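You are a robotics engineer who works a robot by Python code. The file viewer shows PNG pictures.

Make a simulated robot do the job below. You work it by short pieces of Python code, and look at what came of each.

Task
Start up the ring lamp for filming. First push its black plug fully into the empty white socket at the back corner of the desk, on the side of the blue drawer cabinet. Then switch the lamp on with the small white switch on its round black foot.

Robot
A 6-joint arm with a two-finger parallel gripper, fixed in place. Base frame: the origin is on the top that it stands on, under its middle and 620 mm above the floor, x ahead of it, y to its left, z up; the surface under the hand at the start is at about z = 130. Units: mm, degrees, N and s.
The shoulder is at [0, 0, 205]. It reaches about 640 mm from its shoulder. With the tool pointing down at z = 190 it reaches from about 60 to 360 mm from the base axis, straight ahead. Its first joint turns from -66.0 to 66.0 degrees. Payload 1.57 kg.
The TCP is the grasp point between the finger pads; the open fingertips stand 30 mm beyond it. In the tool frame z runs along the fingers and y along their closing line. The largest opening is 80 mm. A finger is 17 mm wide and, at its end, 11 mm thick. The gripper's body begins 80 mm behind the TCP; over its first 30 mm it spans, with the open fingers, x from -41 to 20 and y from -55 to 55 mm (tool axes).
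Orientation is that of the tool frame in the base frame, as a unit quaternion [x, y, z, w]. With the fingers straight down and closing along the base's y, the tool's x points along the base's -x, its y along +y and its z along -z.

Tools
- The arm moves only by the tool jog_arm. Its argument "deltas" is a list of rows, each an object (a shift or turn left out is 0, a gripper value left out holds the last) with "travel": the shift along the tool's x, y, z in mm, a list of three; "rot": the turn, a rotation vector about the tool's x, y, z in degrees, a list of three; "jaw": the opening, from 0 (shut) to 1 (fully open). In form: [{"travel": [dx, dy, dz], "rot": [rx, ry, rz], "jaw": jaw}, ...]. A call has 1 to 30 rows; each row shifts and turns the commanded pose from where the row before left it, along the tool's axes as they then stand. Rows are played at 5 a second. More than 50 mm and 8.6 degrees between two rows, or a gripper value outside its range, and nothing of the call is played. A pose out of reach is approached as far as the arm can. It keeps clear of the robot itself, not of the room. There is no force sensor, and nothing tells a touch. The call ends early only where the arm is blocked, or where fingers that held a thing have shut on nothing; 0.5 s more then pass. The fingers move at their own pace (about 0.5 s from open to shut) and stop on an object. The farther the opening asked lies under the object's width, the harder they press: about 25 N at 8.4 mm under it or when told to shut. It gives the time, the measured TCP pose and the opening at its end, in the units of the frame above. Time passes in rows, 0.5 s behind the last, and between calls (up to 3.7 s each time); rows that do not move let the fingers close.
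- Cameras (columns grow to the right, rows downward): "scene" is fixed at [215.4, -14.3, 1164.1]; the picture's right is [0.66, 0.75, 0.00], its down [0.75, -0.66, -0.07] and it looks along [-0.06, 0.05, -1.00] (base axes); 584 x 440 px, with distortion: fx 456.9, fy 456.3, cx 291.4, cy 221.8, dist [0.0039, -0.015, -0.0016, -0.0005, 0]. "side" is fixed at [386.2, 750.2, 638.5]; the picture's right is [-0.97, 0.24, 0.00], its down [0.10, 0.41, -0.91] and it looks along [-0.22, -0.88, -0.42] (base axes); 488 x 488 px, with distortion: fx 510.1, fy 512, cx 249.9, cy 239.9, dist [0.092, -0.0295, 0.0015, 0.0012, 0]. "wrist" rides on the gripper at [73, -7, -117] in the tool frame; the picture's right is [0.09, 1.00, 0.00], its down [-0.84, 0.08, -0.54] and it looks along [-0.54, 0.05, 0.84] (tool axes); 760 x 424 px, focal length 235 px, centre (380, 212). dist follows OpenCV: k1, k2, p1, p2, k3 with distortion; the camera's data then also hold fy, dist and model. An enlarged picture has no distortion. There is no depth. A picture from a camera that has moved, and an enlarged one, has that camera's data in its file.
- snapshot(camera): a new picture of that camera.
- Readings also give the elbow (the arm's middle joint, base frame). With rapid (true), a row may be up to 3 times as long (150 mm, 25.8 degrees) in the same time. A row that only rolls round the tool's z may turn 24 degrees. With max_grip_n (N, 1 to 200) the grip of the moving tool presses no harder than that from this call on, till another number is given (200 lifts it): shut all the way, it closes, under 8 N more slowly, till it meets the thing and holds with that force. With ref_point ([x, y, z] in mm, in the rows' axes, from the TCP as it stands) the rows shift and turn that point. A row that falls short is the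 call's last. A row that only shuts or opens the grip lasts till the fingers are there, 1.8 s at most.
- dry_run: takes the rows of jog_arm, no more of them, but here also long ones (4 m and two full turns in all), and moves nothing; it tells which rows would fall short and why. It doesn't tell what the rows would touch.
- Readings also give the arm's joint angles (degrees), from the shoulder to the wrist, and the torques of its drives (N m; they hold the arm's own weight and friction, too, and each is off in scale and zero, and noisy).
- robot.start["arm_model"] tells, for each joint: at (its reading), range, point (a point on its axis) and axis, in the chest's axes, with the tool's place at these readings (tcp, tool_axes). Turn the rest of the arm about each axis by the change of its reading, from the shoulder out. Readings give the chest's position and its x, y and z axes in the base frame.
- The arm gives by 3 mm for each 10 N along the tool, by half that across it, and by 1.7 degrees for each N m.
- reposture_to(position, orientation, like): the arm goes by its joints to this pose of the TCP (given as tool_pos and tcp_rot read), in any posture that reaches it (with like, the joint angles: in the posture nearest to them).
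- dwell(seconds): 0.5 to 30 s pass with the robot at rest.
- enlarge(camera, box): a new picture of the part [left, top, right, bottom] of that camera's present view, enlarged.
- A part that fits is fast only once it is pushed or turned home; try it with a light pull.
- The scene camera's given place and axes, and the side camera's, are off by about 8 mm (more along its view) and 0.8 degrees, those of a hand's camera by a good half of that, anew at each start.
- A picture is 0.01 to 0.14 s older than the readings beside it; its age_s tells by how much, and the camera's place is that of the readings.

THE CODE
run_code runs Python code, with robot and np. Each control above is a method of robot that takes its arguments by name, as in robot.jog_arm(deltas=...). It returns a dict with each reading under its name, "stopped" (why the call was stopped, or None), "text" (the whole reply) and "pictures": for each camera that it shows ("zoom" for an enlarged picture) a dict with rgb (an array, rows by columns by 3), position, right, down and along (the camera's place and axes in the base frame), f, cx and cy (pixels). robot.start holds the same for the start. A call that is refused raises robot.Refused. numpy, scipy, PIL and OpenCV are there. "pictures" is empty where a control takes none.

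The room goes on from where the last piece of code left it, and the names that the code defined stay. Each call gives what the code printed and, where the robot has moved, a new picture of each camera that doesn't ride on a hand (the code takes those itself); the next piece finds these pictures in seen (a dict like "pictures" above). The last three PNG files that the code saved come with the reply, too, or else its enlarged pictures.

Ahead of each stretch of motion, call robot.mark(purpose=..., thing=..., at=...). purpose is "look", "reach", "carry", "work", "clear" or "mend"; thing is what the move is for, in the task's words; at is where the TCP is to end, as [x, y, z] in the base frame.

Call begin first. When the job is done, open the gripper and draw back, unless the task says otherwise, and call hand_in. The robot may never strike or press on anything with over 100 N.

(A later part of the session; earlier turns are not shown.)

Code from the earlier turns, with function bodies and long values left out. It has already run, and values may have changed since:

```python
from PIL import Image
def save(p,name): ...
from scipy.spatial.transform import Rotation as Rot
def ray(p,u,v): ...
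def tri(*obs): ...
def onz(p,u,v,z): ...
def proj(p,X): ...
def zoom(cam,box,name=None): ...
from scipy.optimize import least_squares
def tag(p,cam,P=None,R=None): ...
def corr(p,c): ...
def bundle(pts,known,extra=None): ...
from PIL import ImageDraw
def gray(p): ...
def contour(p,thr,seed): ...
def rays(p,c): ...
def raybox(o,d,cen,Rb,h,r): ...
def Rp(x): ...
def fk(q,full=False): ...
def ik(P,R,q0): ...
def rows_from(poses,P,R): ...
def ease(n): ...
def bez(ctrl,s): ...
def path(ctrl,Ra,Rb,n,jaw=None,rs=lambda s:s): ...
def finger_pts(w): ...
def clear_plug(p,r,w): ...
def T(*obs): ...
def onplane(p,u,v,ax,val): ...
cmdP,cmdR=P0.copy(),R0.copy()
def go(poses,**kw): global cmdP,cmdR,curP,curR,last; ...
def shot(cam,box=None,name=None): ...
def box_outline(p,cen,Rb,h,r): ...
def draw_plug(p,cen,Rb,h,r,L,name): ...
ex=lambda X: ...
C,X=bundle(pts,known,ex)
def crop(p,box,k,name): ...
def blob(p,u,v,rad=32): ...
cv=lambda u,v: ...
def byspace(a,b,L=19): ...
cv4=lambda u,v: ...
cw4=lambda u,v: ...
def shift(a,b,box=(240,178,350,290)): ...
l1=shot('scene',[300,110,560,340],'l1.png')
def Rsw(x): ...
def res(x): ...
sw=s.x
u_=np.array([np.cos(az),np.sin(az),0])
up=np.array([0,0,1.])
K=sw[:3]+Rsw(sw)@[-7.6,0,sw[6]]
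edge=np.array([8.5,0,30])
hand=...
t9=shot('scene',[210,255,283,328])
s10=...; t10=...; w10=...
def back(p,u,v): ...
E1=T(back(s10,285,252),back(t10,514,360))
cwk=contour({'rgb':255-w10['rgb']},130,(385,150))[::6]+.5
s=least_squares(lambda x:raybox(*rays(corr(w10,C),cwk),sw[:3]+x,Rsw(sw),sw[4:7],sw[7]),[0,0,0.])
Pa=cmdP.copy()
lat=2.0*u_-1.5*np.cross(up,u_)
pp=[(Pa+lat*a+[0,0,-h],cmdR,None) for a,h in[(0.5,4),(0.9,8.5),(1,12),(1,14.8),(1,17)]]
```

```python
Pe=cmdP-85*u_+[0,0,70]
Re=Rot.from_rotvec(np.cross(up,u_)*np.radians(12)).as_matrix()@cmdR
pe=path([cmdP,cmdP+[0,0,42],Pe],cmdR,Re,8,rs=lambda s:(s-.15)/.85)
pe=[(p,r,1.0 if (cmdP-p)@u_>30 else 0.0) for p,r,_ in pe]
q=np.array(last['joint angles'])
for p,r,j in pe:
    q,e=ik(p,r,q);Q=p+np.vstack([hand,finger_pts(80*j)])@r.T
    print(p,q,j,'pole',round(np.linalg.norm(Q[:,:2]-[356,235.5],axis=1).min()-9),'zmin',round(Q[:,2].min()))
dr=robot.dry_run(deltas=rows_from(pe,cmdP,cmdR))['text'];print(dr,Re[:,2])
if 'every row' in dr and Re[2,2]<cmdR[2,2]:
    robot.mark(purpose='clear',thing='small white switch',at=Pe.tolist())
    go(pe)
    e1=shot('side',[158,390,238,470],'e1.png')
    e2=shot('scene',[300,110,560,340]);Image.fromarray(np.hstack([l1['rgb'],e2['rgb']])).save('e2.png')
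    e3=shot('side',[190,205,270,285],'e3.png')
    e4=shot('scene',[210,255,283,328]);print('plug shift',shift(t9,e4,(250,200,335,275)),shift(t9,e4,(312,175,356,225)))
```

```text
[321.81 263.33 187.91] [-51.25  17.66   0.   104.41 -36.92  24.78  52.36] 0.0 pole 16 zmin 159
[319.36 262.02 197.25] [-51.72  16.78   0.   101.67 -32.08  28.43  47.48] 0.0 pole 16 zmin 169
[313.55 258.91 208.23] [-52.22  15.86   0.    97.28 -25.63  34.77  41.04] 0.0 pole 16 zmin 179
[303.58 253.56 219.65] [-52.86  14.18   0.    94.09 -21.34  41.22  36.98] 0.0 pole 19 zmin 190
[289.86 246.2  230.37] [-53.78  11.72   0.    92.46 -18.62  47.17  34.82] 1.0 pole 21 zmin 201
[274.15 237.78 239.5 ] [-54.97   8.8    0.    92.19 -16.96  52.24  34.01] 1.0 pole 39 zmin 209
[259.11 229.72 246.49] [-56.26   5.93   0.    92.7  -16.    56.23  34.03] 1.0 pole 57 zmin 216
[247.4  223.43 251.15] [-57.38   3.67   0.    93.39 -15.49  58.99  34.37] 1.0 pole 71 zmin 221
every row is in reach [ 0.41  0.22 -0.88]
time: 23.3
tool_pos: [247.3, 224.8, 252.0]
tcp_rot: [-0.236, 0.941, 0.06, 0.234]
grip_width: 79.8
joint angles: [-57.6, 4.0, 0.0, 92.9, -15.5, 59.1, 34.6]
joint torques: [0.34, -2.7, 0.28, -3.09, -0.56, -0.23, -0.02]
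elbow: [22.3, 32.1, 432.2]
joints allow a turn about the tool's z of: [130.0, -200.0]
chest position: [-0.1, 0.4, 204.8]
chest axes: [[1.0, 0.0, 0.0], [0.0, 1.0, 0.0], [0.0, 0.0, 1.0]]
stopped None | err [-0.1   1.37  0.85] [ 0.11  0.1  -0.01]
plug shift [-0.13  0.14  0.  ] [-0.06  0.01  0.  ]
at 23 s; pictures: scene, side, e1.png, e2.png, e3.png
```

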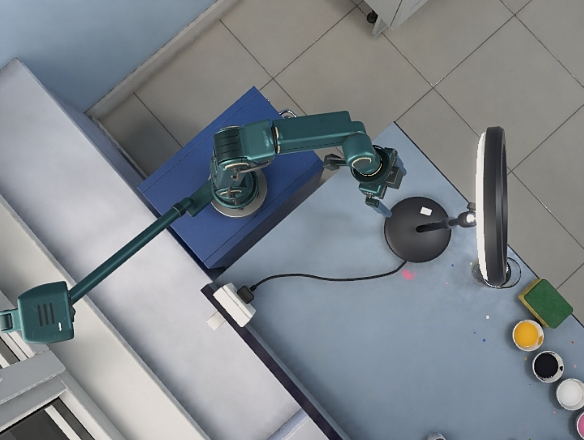

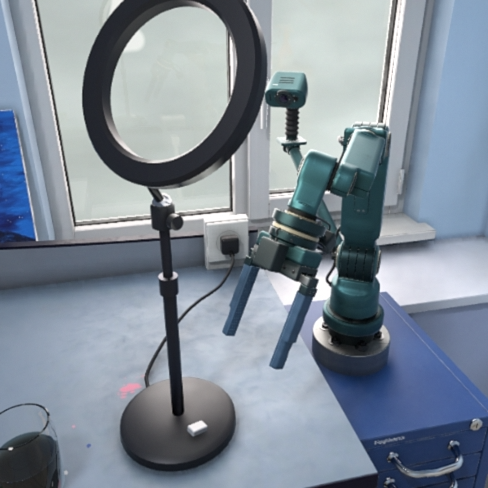

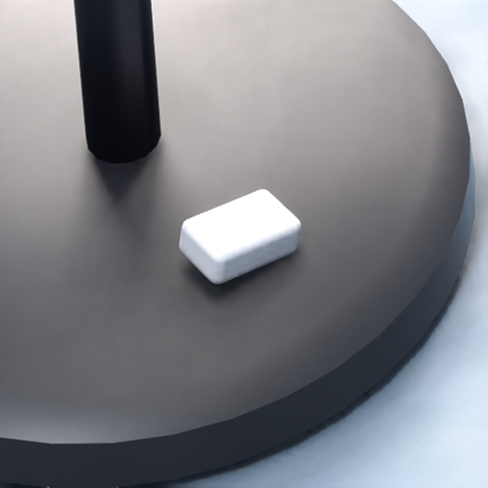

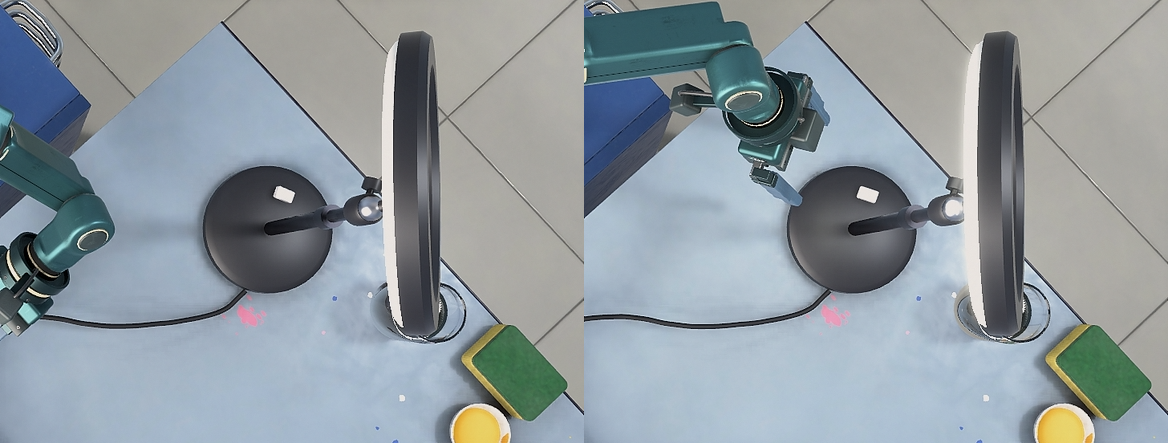

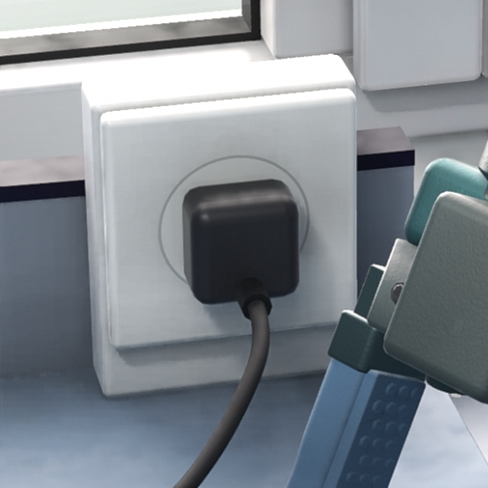

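Request:
hand_in()

```text
Handed in.
```

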